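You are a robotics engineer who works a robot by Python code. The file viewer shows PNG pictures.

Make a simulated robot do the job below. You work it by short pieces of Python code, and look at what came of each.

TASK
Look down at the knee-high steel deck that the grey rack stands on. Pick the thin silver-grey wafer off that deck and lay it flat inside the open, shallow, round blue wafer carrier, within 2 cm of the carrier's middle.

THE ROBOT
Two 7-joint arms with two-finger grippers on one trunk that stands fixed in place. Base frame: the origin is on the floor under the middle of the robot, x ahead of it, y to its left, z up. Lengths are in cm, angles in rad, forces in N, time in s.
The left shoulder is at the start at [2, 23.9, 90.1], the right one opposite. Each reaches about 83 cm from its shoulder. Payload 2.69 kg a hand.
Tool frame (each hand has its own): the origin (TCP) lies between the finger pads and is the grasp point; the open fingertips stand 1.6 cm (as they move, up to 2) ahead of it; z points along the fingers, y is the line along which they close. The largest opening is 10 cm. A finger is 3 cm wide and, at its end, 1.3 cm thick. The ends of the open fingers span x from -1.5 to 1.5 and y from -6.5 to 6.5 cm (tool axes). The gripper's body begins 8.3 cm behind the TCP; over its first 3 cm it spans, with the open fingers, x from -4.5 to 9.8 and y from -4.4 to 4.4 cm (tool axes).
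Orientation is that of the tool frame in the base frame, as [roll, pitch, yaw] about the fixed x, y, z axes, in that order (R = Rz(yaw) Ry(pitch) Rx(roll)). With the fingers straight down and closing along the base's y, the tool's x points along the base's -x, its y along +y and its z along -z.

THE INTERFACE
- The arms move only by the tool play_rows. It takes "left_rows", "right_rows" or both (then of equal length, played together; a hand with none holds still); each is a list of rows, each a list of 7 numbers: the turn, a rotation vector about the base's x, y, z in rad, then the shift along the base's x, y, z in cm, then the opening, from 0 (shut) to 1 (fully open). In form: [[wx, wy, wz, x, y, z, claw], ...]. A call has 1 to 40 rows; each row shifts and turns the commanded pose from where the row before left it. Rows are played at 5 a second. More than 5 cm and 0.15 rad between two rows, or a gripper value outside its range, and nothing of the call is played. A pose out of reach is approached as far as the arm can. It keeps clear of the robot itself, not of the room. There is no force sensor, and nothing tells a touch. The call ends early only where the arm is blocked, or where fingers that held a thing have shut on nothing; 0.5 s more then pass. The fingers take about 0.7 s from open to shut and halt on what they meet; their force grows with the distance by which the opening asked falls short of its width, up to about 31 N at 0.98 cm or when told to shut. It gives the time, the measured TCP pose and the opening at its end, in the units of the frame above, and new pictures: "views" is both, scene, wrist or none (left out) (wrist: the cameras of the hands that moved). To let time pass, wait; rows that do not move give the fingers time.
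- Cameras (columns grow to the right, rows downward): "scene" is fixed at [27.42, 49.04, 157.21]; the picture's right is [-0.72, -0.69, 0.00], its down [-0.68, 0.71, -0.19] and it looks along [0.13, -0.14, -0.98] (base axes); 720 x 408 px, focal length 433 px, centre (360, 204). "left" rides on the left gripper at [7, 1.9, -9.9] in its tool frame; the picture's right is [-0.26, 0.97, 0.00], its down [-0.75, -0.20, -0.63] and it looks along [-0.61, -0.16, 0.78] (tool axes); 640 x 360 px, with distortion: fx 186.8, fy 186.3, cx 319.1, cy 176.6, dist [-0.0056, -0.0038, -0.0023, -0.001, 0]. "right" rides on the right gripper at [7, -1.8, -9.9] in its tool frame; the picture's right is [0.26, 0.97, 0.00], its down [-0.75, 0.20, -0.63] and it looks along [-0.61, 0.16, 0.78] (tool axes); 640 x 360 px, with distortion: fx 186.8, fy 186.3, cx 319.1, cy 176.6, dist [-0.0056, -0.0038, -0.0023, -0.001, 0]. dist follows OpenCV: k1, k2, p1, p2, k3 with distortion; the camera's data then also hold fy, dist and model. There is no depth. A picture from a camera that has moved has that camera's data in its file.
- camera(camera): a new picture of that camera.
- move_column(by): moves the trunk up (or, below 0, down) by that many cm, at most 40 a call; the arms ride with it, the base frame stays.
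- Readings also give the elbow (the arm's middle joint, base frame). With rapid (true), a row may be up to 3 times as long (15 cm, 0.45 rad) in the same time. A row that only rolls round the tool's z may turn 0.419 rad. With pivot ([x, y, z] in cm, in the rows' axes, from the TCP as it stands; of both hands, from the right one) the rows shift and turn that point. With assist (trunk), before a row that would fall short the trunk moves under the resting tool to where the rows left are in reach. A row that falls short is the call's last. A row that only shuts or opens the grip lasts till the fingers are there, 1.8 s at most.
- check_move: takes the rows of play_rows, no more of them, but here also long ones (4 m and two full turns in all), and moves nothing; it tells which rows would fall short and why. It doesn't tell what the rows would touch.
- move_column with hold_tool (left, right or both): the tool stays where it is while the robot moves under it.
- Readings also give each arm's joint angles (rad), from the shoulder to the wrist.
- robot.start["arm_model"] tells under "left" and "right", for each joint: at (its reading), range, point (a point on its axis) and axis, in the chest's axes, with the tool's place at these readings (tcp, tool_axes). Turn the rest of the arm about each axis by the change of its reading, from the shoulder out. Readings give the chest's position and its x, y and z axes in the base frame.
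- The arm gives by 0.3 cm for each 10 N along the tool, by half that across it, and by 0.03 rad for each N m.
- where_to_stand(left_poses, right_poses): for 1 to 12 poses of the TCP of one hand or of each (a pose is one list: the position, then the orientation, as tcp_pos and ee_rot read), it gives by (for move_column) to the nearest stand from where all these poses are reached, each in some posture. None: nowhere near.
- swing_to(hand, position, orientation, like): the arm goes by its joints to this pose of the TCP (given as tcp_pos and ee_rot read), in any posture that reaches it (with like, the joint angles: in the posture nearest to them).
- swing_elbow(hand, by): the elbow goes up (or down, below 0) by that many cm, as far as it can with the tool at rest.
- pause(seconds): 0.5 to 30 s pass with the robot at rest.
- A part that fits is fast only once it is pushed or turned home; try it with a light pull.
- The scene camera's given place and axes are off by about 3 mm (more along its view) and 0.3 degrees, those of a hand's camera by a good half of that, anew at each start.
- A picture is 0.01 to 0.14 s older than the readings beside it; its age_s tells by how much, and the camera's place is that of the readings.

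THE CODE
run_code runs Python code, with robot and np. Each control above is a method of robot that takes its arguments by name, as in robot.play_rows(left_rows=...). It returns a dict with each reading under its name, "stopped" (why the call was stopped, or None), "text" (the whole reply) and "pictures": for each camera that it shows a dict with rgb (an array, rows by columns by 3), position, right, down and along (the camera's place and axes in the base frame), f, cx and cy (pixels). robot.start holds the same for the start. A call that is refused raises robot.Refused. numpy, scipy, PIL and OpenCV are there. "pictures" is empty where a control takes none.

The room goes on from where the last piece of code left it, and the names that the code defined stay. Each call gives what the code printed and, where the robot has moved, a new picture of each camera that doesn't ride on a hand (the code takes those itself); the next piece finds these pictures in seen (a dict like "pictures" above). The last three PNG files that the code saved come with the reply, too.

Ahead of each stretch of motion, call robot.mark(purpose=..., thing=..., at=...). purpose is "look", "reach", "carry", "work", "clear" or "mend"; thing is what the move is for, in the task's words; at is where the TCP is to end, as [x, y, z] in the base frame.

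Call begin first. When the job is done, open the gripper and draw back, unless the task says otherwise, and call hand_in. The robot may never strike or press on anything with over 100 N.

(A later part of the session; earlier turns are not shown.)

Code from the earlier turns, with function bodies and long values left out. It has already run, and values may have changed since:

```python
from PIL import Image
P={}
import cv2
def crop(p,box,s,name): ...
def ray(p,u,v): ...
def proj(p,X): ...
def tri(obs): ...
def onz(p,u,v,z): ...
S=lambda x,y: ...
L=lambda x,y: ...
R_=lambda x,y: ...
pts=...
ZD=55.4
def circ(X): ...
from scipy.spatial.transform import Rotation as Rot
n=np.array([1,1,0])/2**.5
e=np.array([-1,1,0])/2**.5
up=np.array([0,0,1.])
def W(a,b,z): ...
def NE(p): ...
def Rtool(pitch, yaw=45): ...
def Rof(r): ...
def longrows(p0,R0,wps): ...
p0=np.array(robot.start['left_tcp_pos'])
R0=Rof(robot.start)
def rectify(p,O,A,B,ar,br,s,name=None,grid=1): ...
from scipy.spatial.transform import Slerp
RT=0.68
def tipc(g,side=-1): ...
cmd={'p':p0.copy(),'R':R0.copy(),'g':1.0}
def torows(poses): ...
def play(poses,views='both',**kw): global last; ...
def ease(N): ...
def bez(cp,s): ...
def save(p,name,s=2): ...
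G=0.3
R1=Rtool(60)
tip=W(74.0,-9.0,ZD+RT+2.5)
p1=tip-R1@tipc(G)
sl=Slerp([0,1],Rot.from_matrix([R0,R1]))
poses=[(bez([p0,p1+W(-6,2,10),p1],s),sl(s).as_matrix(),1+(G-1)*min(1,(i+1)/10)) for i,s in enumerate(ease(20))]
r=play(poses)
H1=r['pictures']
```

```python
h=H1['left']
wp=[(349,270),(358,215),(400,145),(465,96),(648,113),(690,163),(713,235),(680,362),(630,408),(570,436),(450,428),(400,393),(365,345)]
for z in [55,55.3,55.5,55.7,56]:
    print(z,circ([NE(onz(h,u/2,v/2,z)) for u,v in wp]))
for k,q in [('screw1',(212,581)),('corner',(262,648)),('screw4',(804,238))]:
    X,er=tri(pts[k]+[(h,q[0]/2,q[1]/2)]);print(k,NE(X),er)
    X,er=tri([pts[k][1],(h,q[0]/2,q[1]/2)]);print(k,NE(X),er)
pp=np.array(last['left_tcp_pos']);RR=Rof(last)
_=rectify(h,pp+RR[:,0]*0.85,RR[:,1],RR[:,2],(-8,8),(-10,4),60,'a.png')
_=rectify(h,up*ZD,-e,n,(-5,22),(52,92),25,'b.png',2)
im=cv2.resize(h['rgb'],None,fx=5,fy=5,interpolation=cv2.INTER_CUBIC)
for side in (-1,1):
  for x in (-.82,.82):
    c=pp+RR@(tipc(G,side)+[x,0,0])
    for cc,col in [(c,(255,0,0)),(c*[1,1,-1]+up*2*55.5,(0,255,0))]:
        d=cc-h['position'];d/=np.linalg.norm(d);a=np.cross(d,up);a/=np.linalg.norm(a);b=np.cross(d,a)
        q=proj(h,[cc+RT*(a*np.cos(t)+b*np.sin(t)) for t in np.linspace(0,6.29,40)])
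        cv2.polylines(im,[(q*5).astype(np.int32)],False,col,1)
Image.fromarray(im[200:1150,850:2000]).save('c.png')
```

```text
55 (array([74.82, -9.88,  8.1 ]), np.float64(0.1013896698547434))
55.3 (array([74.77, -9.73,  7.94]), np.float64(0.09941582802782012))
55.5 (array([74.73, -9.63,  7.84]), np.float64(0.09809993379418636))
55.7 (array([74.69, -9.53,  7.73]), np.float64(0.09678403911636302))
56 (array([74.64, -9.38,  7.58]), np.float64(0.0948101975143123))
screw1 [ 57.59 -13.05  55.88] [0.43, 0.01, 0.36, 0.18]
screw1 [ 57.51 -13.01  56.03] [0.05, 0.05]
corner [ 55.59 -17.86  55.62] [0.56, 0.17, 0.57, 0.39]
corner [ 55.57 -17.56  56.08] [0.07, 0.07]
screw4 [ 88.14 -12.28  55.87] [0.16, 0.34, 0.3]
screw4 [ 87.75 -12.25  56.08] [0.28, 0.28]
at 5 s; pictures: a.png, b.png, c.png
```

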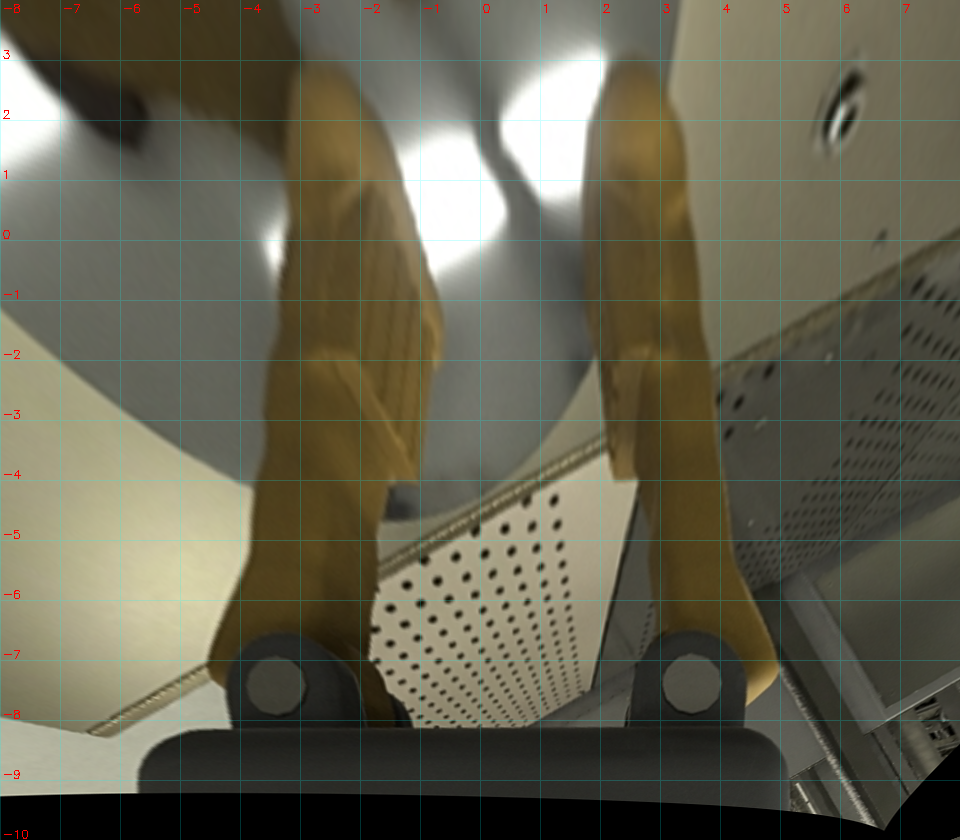

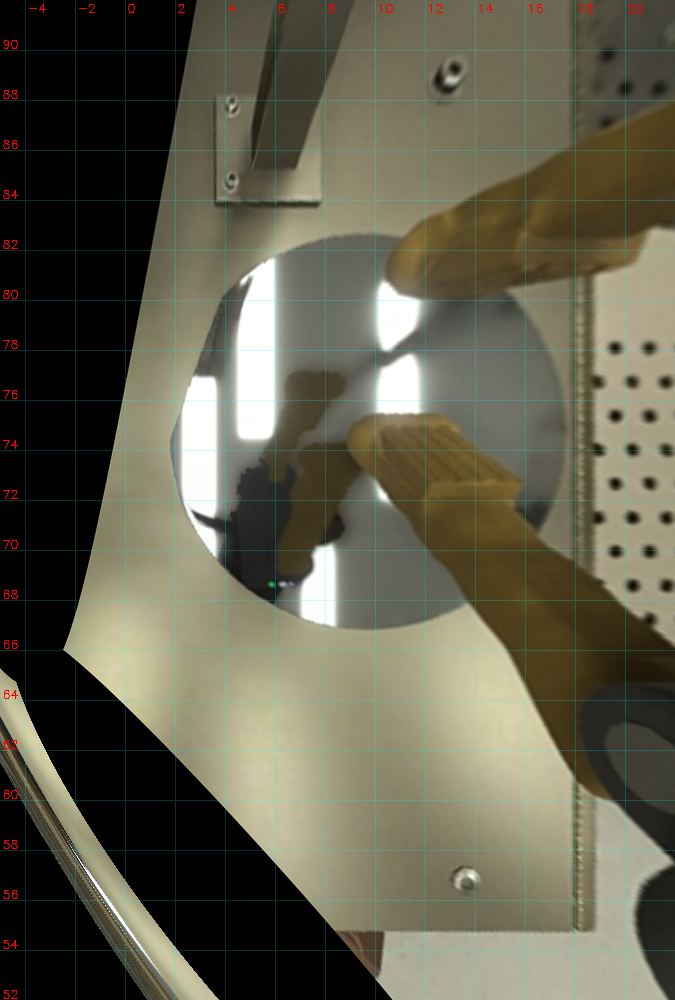

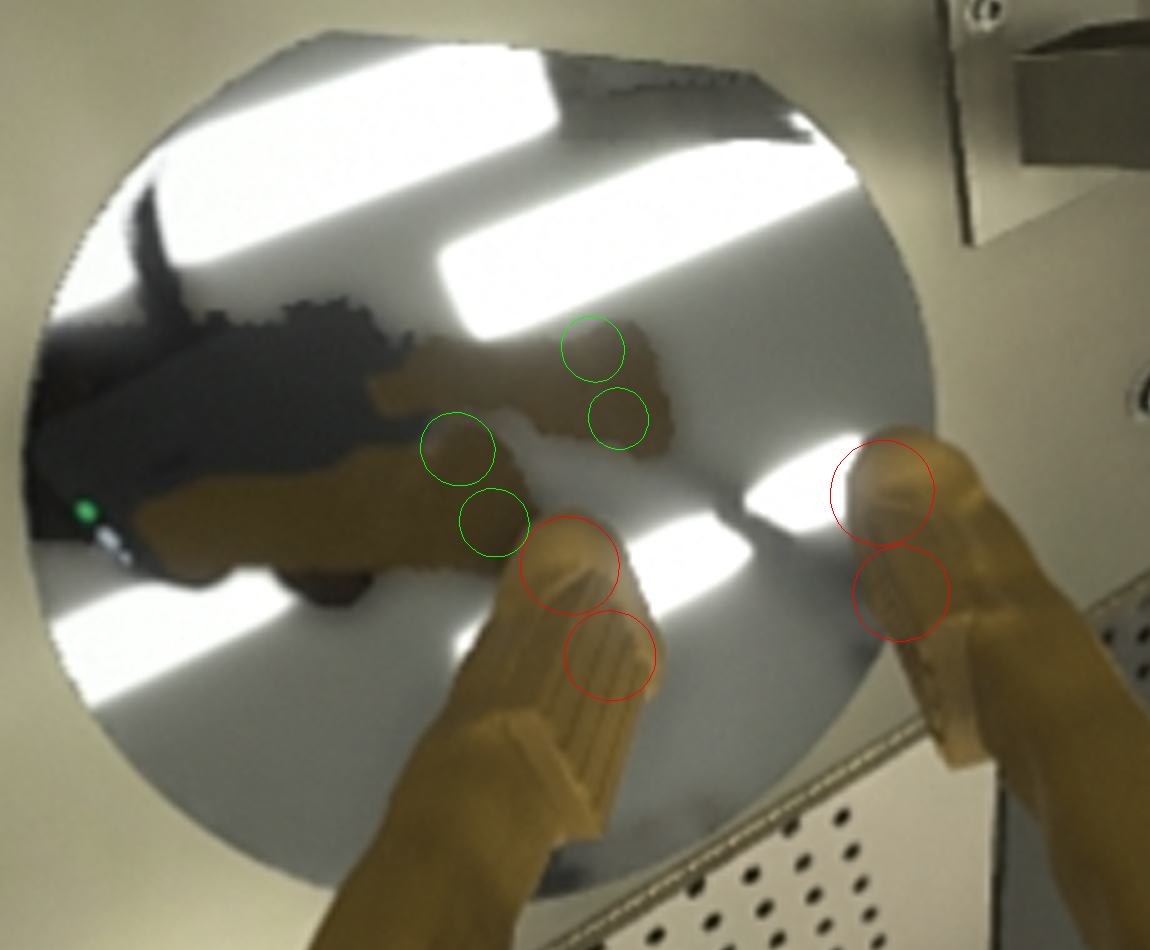

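```python
tip=W(74.0,-9.0,55.8+RT)
p2=tip-R1@tipc(G)
robot.mark(purpose='reach',thing='wafer',at=[float(x) for x in p2])
pa=cmd['p'].copy()
r=play([(pa+(p2-pa)*s,R1,G) for s in [.25,.55,.78,.92,1]]);H2=r['pictures']
crop(H2['left'],(140,20,420,240),5,'a.png')
```

```text
rows 5 max step 0.63 0.0
stopped None t 6.5 tcp NE [75.17 -9.11 58.96] err [-0.12 -0.11  0.3 ] rot err deg [-0.    0.23  0.1 ] w 2.95
joints [1.929, 0.105, -0.372, 1.304, 0.093, -0.192, -1.026] elbow [33.12, 28.43, 98.76] chest [1.55, 0.06, 89.9]
at 6 s; pictures: scene, a.png
```

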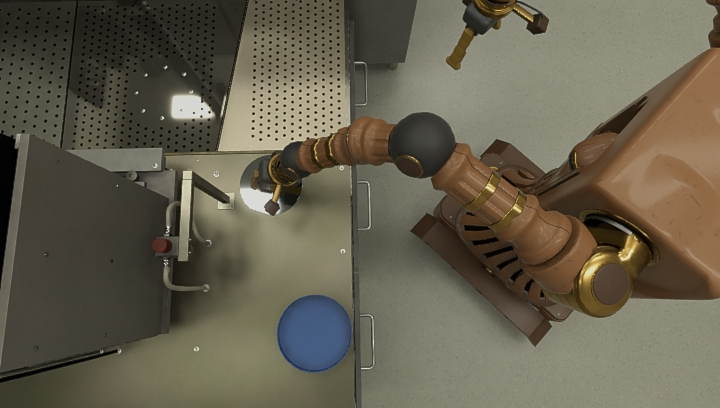

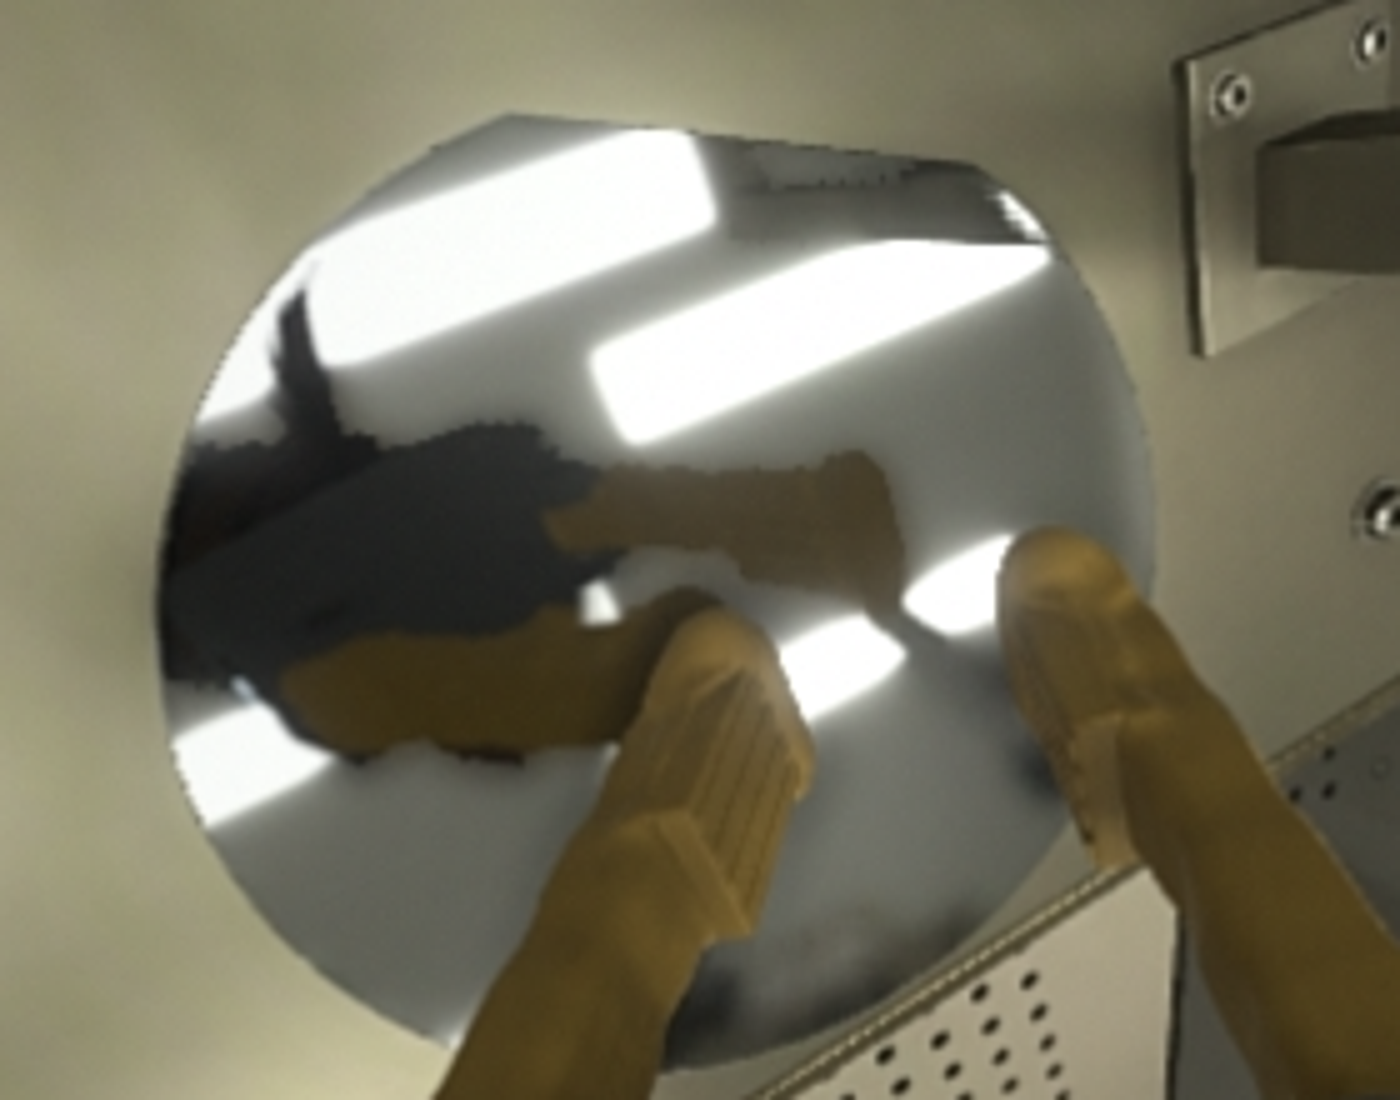

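```python
pa=cmd['p'].copy();pend=pa+W(-15.2,6.3,0)
robot.mark(purpose='work',thing='wafer',at=[float(x) for x in pend])
pm=pa+(pend-pa)*.55
r=play([(pa+(pm-pa)*s,R1,G) for s in ease(10)]);H3=r['pictures']
save(H3['left'],'a.png')
_=rectify(H3['left'],up*56.1,-e,n,(-12,22),(48,84),25,'b.png',2)
```

```text
rows 10 max step 1.4 0.0
stopped None t 8.8 tcp NE [66.89 -5.7  58.78] err [-0.03 -0.16  0.12] rot err deg [-0.11  0.11  0.1 ] w 2.91
joints [2.077, 0.026, -0.356, 1.754, 0.087, 0.096, -1.0] elbow [31.47, 25.54, 103.19] chest [1.54, 0.05, 89.9]
at 9 s; pictures: scene, a.png, b.png
```

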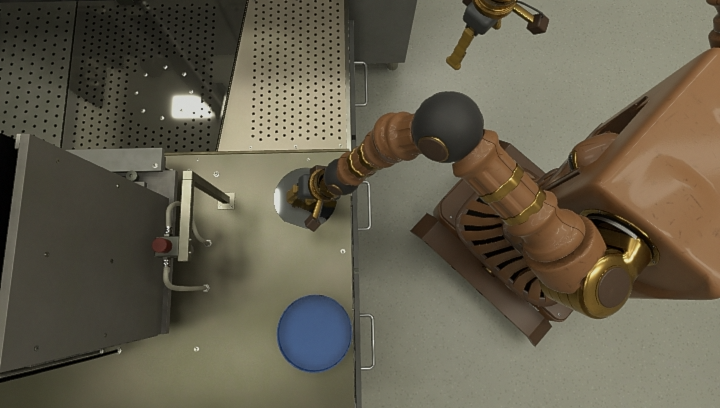

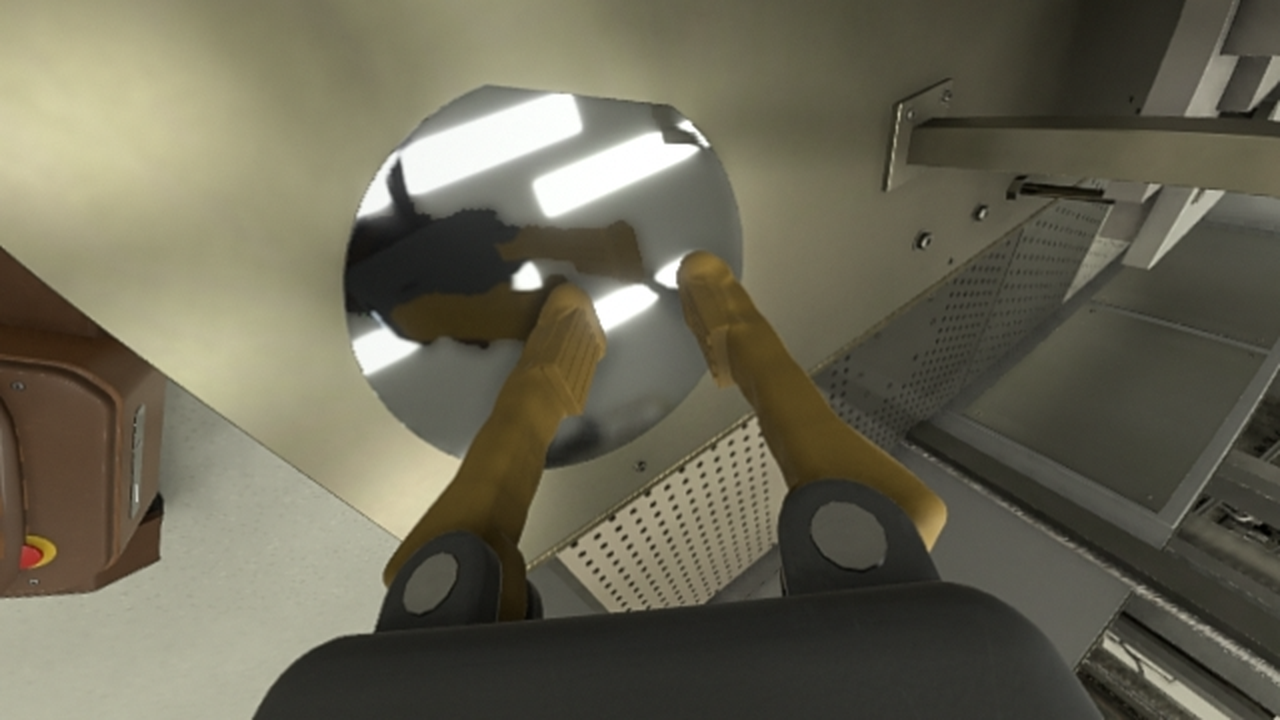

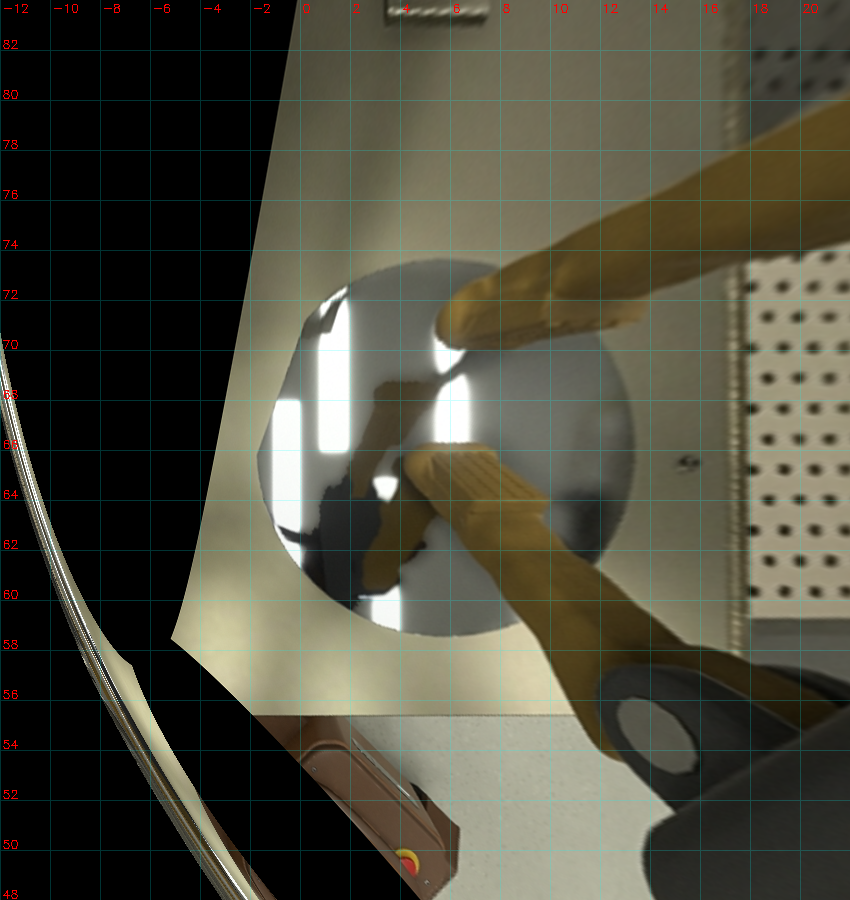

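```python
pa=cmd['p'].copy();pend=pa+W(-7.0,2.8,0)
robot.mark(purpose='work',thing='wafer',at=[float(x) for x in pend])
r=play([(pa+(pend-pa)*s,R1,G) for s in ease(9)]);H4=r['pictures']
save(H4['left'],'a.png')
_=rectify(H4['left'],up*56.1,-e,n,(-12,22),(44,80),25,'b.png',2)
```

```text
rows 9 max step 1.31 0.0
stopped None t 11.0 tcp NE [59.84 -2.81 59.04] err [-0.09 -0.08  0.38] rot err deg [-0.    0.23  0.1 ] w 2.96
joints [2.149, -0.035, -0.33, 2.056, 0.093, 0.307, -0.965] elbow [30.49, 23.82, 105.6] chest [1.55, 0.06, 89.9]
at 11 s; pictures: scene, a.png, b.png
```

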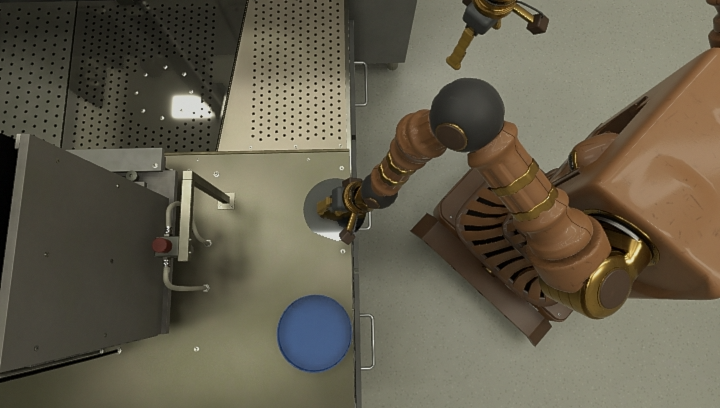

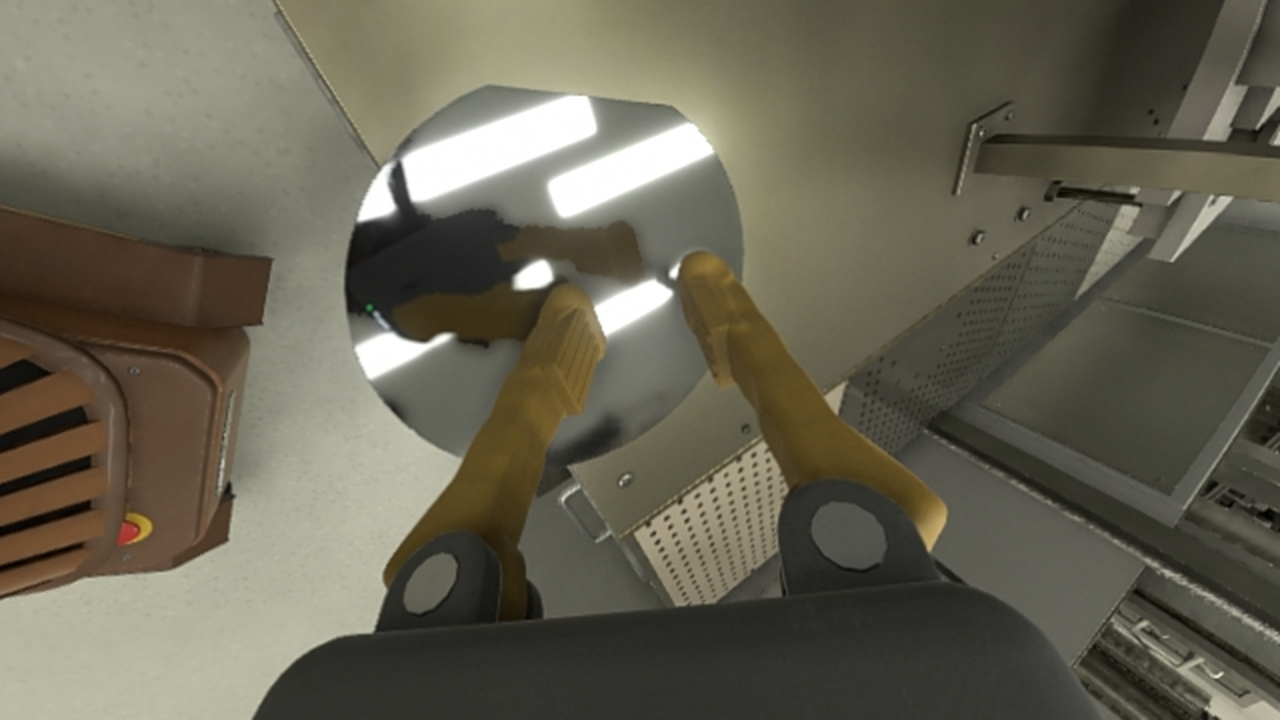

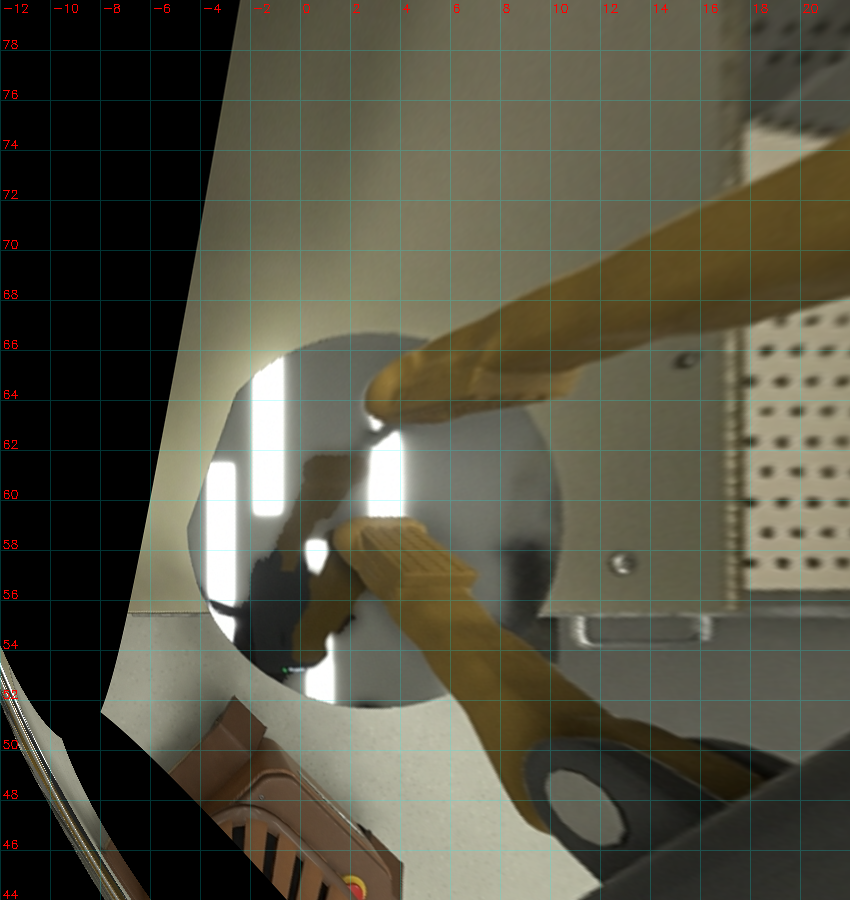

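```python
t0=cmd['p']+cmd['R']@tipc(G)
p5=W(48.4,-2.9,56.0);t1=p5+Rtool(0)@tipc(G)
cp=[t0,t0+W(0,0,4),W(49.0,-2.9,61.5),W(48.2,-2.9,56.5),t1]
poses=[]
for s in ease(18):
    R=Rtool(60*(1-s));t=bez(cp,s);poses.append((t-R@tipc(G),R,G))
    q=NE(t);print(q, 'gap',round(np.hypot(max(51.7-q[0],0),q[2]-56.05)-RT,2))
c=robot.check_move(left_rows=torows(poses))['text'];print(c)
assert c.startswith('every')
robot.mark(purpose='reach',thing='wafer',at=[float(x) for x in W(52.7,-2.9,56)])
r=play(poses);H5=r['pictures']
save(H5['left'],'a.png')
_=rectify(H5['scene'],up*56.05,-e,n,(-38,14),(38,78),22,'b.png',2)
```

```text
[58.64 -2.74 56.6 ] gap -0.13
[58.59 -2.74 56.95] gap 0.22
[58.4  -2.74 57.47] gap 0.74
[57.96 -2.75 58.09] gap 1.36
[57.19 -2.76 58.71] gap 1.98
[56.08 -2.78 59.22] gap 2.49
[54.72 -2.8  59.51] gap 2.78
[53.25 -2.83 59.51] gap 2.78
[51.85 -2.85 59.2 ] gap 2.47
[50.69 -2.87 58.6 ] gap 2.07
[49.85 -2.88 57.79] gap 1.87
[49.36 -2.89 56.89] gap 1.81
[49.17 -2.9  55.99] gap 1.85
[49.19 -2.9  55.2 ] gap 1.97
[49.33 -2.9  54.58] gap 2.12
[49.48 -2.9  54.14] gap 2.25
[49.6  -2.9  53.88] gap 2.34
[49.64 -2.9  53.8 ] gap 2.37
every row is in reach
rows 18 max step 1.69 0.091
stopped None t 15.6 tcp NE [48.19 -2.93 56.11] err [-0.21 -0.03  0.11] rot err deg [-0.11  0.24  0.05] w 3.0
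joints [1.471, -0.248, 0.023, 1.99, 1.11, 1.871, -1.122] elbow [32.77, 16.04, 83.79] chest [1.56, 0.06, 89.93]
at 16 s; pictures: scene, a.png, b.png
```

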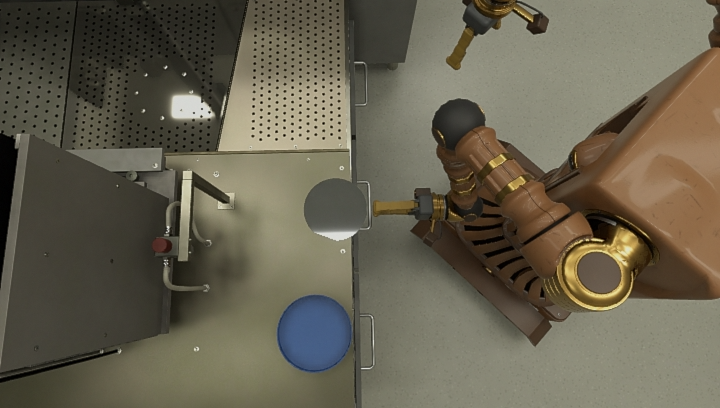

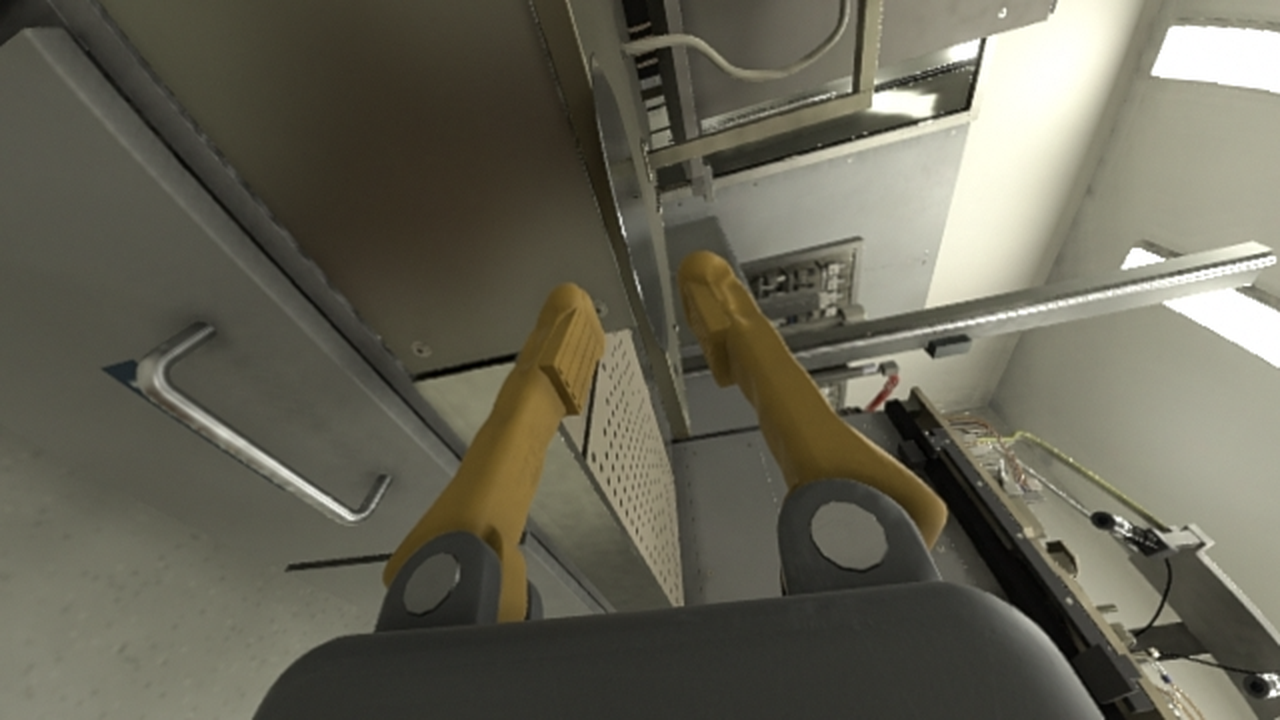

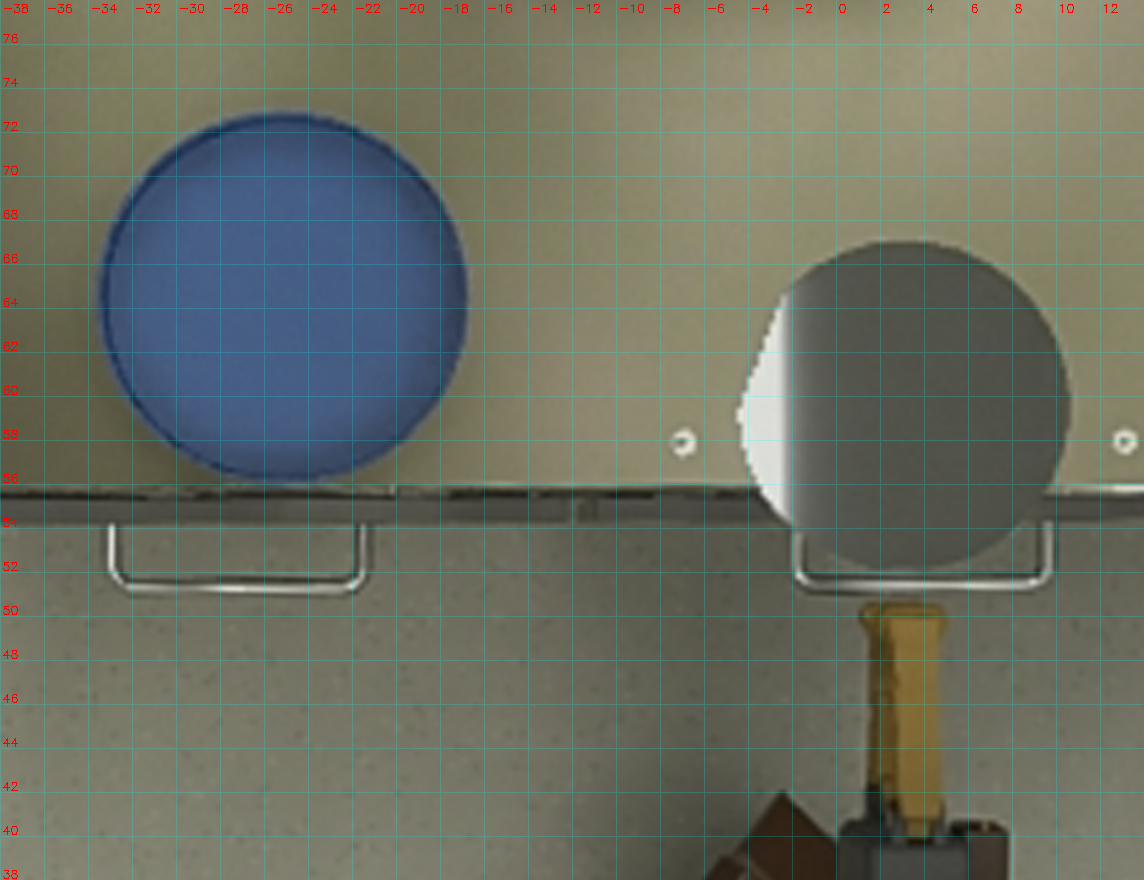

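```python
h=H5['left']
im=cv2.resize(h['rgb'],None,fx=6,fy=6,interpolation=cv2.INTER_CUBIC)
raw=im.copy()
def ring(c,r,z,N=90): return [W(c[0]+r*np.cos(t),c[1]+r*np.sin(t),z) for t in np.linspace(0,2*np.pi,N)]
for z,col in [(56.0,(255,0,0)),(56.3,(0,255,0))]:
    cv2.polylines(im,[(proj(h,ring((59.2,-2.95),7.5,z))*6).astype(np.int32)],False,col,1)
Image.fromarray(np.hstack([raw[60:1260,1550:2300],im[60:1260,1550:2300]])).save('a.png')
print(NE(h['position']))
for z in [57.5,57.8,58.1]:
    c=[NE(onz(*S(*q),z)) for q in [(575,823),(385,1020),(760,1015),(570,1215),(440,882),(705,1155)]]
    cl=[NE(onz(*L(*q),z)) for q in [(656,250),(688,120),(748,10),(700,375),(790,405),(950,352),(1122,202),(1202,30)]]
    print(z,circ(c),circ(cl))
a=rectify(P['left'],up*57.8,-e,n,(-36,-14),(53,75),32,None,2)
b=rectify(P['left'],up*56.2,-e,n,(-36,-14),(53,75),32,None,2)
Image.fromarray(np.hstack([a,b])).save('b.png')
rr=robot.camera(camera='right')['pictures']['right'];crop(rr,(400,20,640,200),5,'c.png')
```

```text
[38.36  4.04 58.05]
57.5 (array([64.34, 25.05,  8.35]), np.float64(0.039240317986292794)) (array([64.29, 25.37,  8.57]), np.float64(0.1441897967565442))
57.8 (array([64.31, 25.02,  8.32]), np.float64(0.039122254614721186)) (array([64.05, 25.24,  8.49]), np.float64(0.14281042991146897))
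58.1 (array([64.27, 24.99,  8.3 ]), np.float64(0.039004191234438323)) (array([63.8 , 25.11,  8.41]), np.float64(0.14143106308754483))
at 16 s; pictures: a.png, b.png, c.png
```

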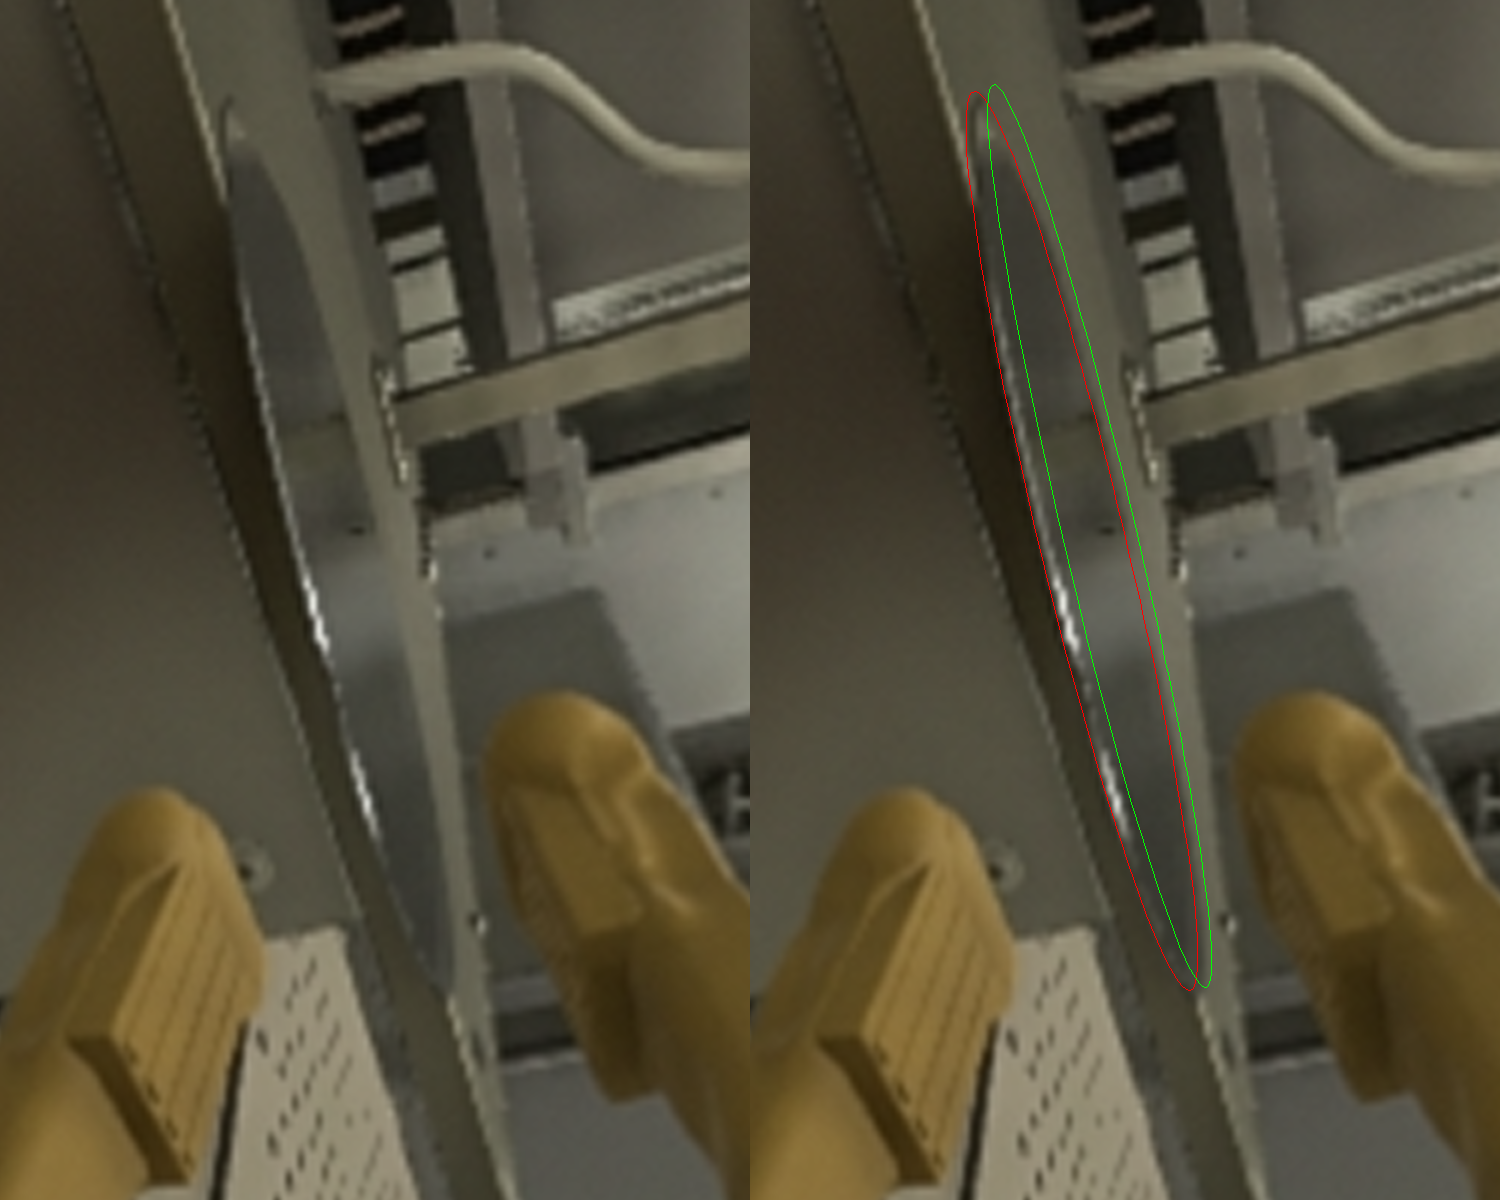

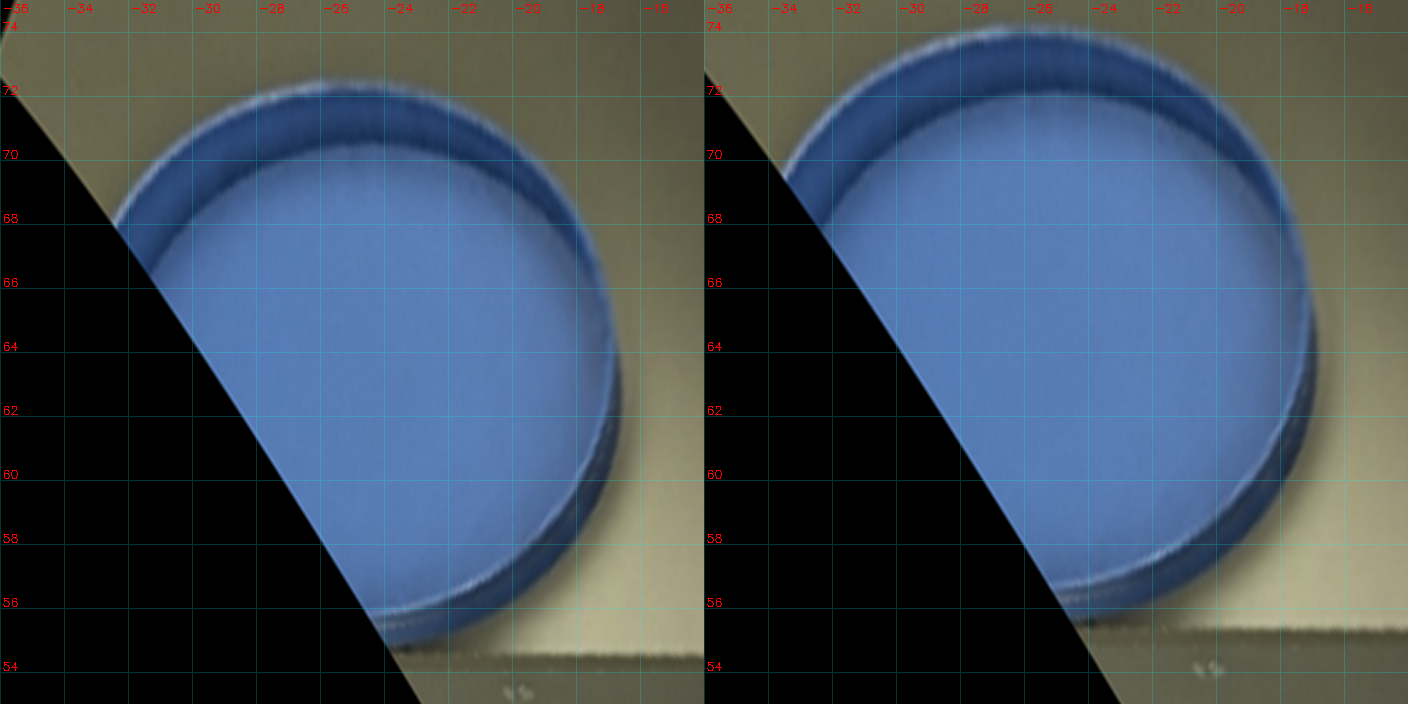

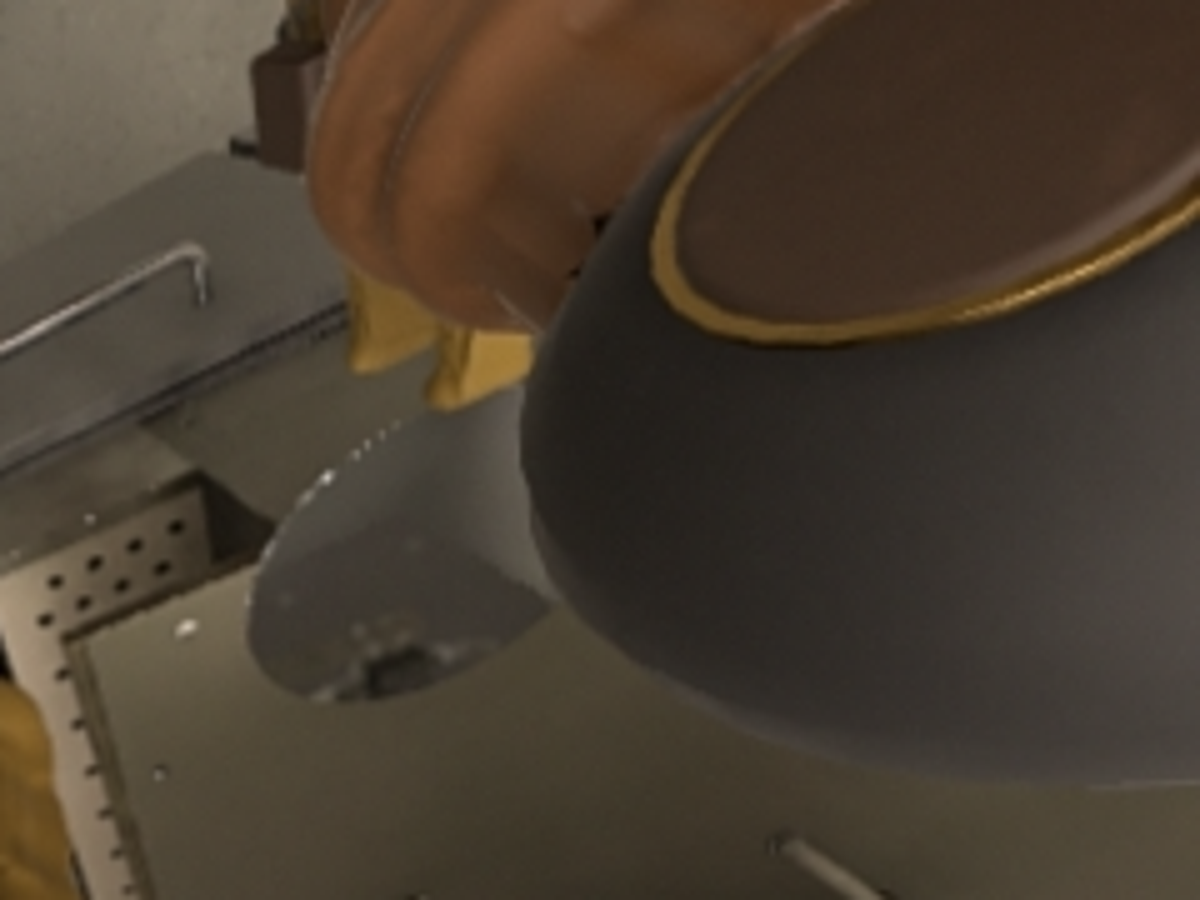

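```python
pa=cmd['p'].copy();pg=W(52.85,-2.92,55.97);Rg=Rtool(0)
robot.mark(purpose='reach',thing='wafer',at=[float(x) for x in pg])
gs=[.3,.3,.3,.26,.22,.18]
poses=[(pa+(pg-pa)*s,Rg,g) for s,g in zip(ease(6),gs)]+[(pg,Rg,g) for g in (.12,.06,0)]
r=play(poses);H6=r['pictures']
save(H6['left'],'a.png')
_=rectify(H6['scene'],up*56.05,-e,n,(-38,14),(38,78),22,'b.png',2)
pp=np.array(last['left_tcp_pos']);RR=Rof(last)
_=rectify(H6['left'],pp+RR[:,0]*1.2,RR[:,1],RR[:,2],(-6,6),(-9,5),60,'c.png')
```

```text
rows 9 max step 1.11 0.0
stopped None t 18.0 tcp NE [52.69 -2.86 56.1 ] err [-0.16  0.06  0.13] rot err deg [ 0.23  0.24 -0.13] w 0.08
joints [1.499, -0.202, -0.056, 1.937, 1.023, 1.78, -1.169] elbow [33.22, 17.41, 84.48] chest [1.56, 0.07, 89.93]
at 18 s; pictures: scene, a.png, b.png, c.png
```

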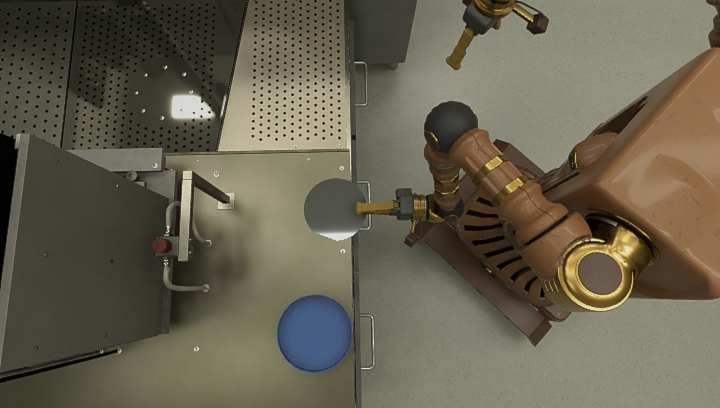

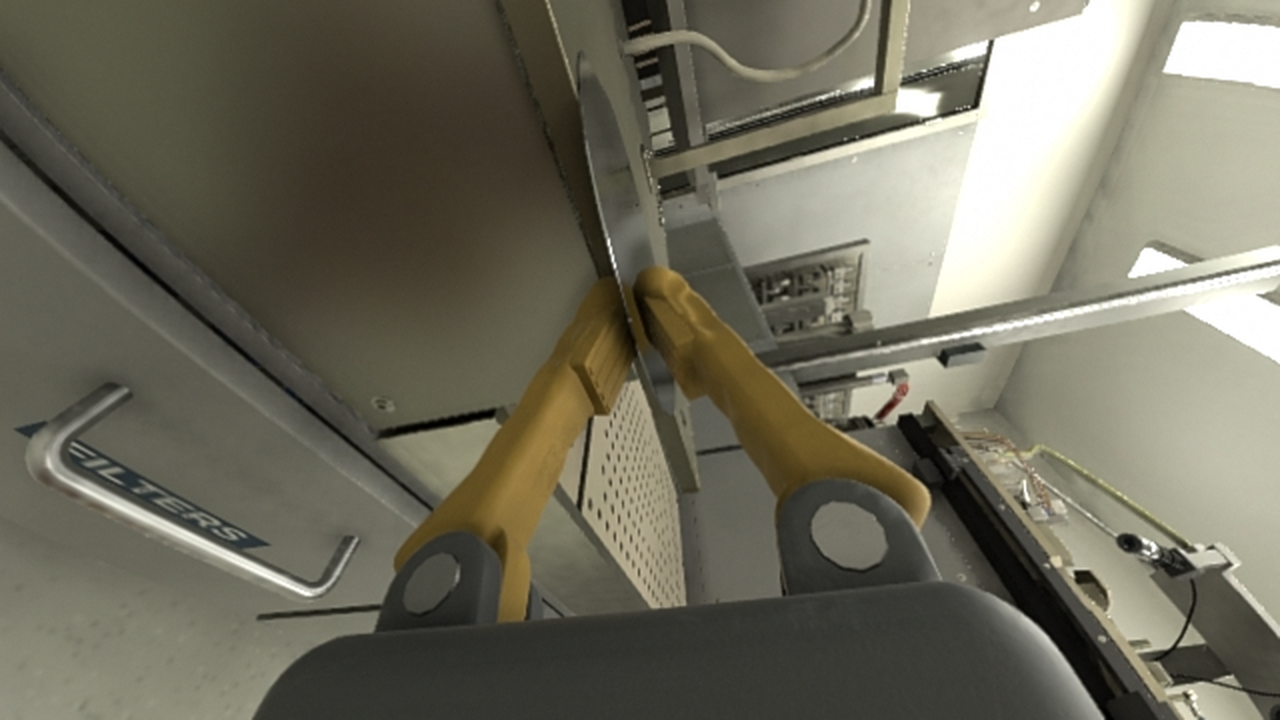

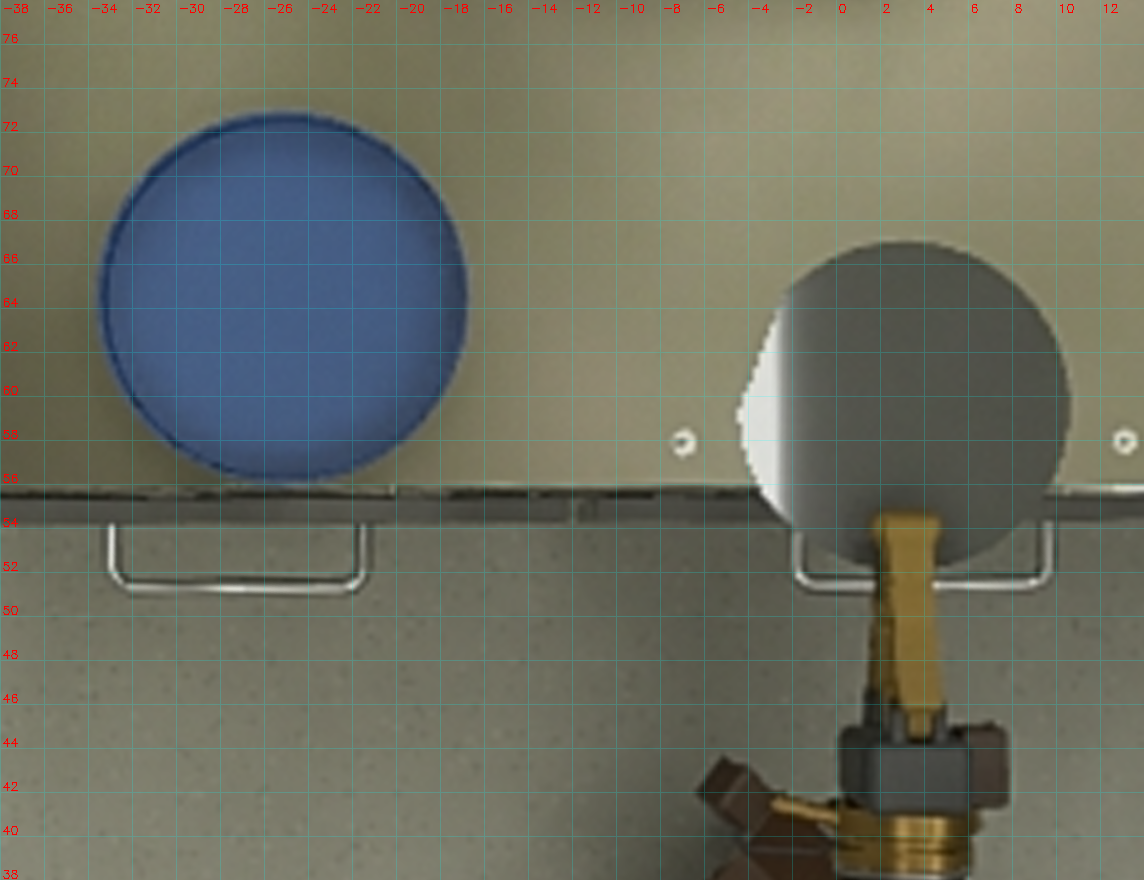

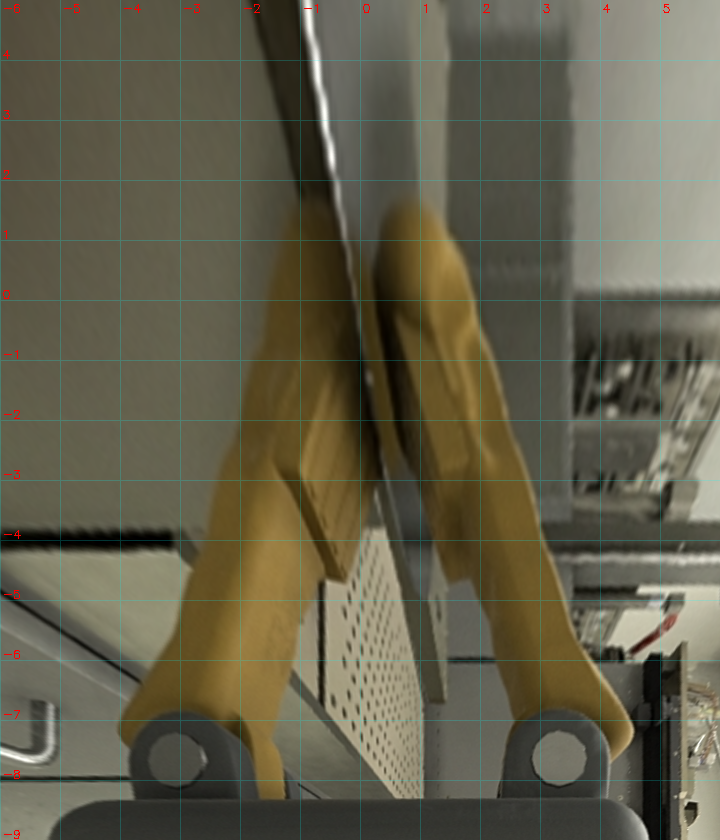

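```python
pa=cmd['p'].copy();pb=W(54.5,2.5,61.5)
robot.mark(purpose='carry',thing='wafer',at=[float(x) for x in W(58,25.1,59.5)])
poses=[(bez([pa,pa+up*3.5,pb],s),Rg,0) for s in ease(10)]
r=play(poses);H7=r['pictures']
def overlay(r,name,tilt=0,dz=6.5,box=None,s=3):
    h=r['pictures']['left'];pp=np.array(r['left_tcp_pos']);RR=Rof(r)
    im=cv2.resize(h['rgb'],None,fx=s,fy=s,interpolation=cv2.INTER_CUBIC)
    a=np.radians(tilt)
    X=[pp+RR@np.array([7.5*np.sin(t),-np.sin(a)*(dz-.8+7.5*np.cos(t)),.8+np.cos(a)*(dz-.8+7.5*np.cos(t))]) for t in np.linspace(0,6.29,90)]
    cv2.polylines(im,[(proj(h,X)*s).astype(np.int32)],False,(255,0,0),1)
    if box: im=im[box[1]*s:box[3]*s,box[0]*s:box[2]*s]
    Image.fromarray(im).save(name)
overlay(r,'a.png',box=(150,0,450,250),s=4)
_=rectify(H7['scene'],up*61.5,-e,n,(-38,14),(38,78),22,'b.png',2)
```

```text
rows 10 max step 1.33 0.0
stopped None t 20.5 tcp NE [54.29  2.39 61.55] err [-0.21 -0.11  0.05] rot err deg [ 0.17  0.3  -0.24] w 0.08
joints [1.613, -0.14, -0.148, 2.187, 0.939, 1.806, -1.012] elbow [34.07, 20.05, 88.37] chest [1.56, 0.07, 89.93]
at 20 s; pictures: scene, a.png, b.png
```

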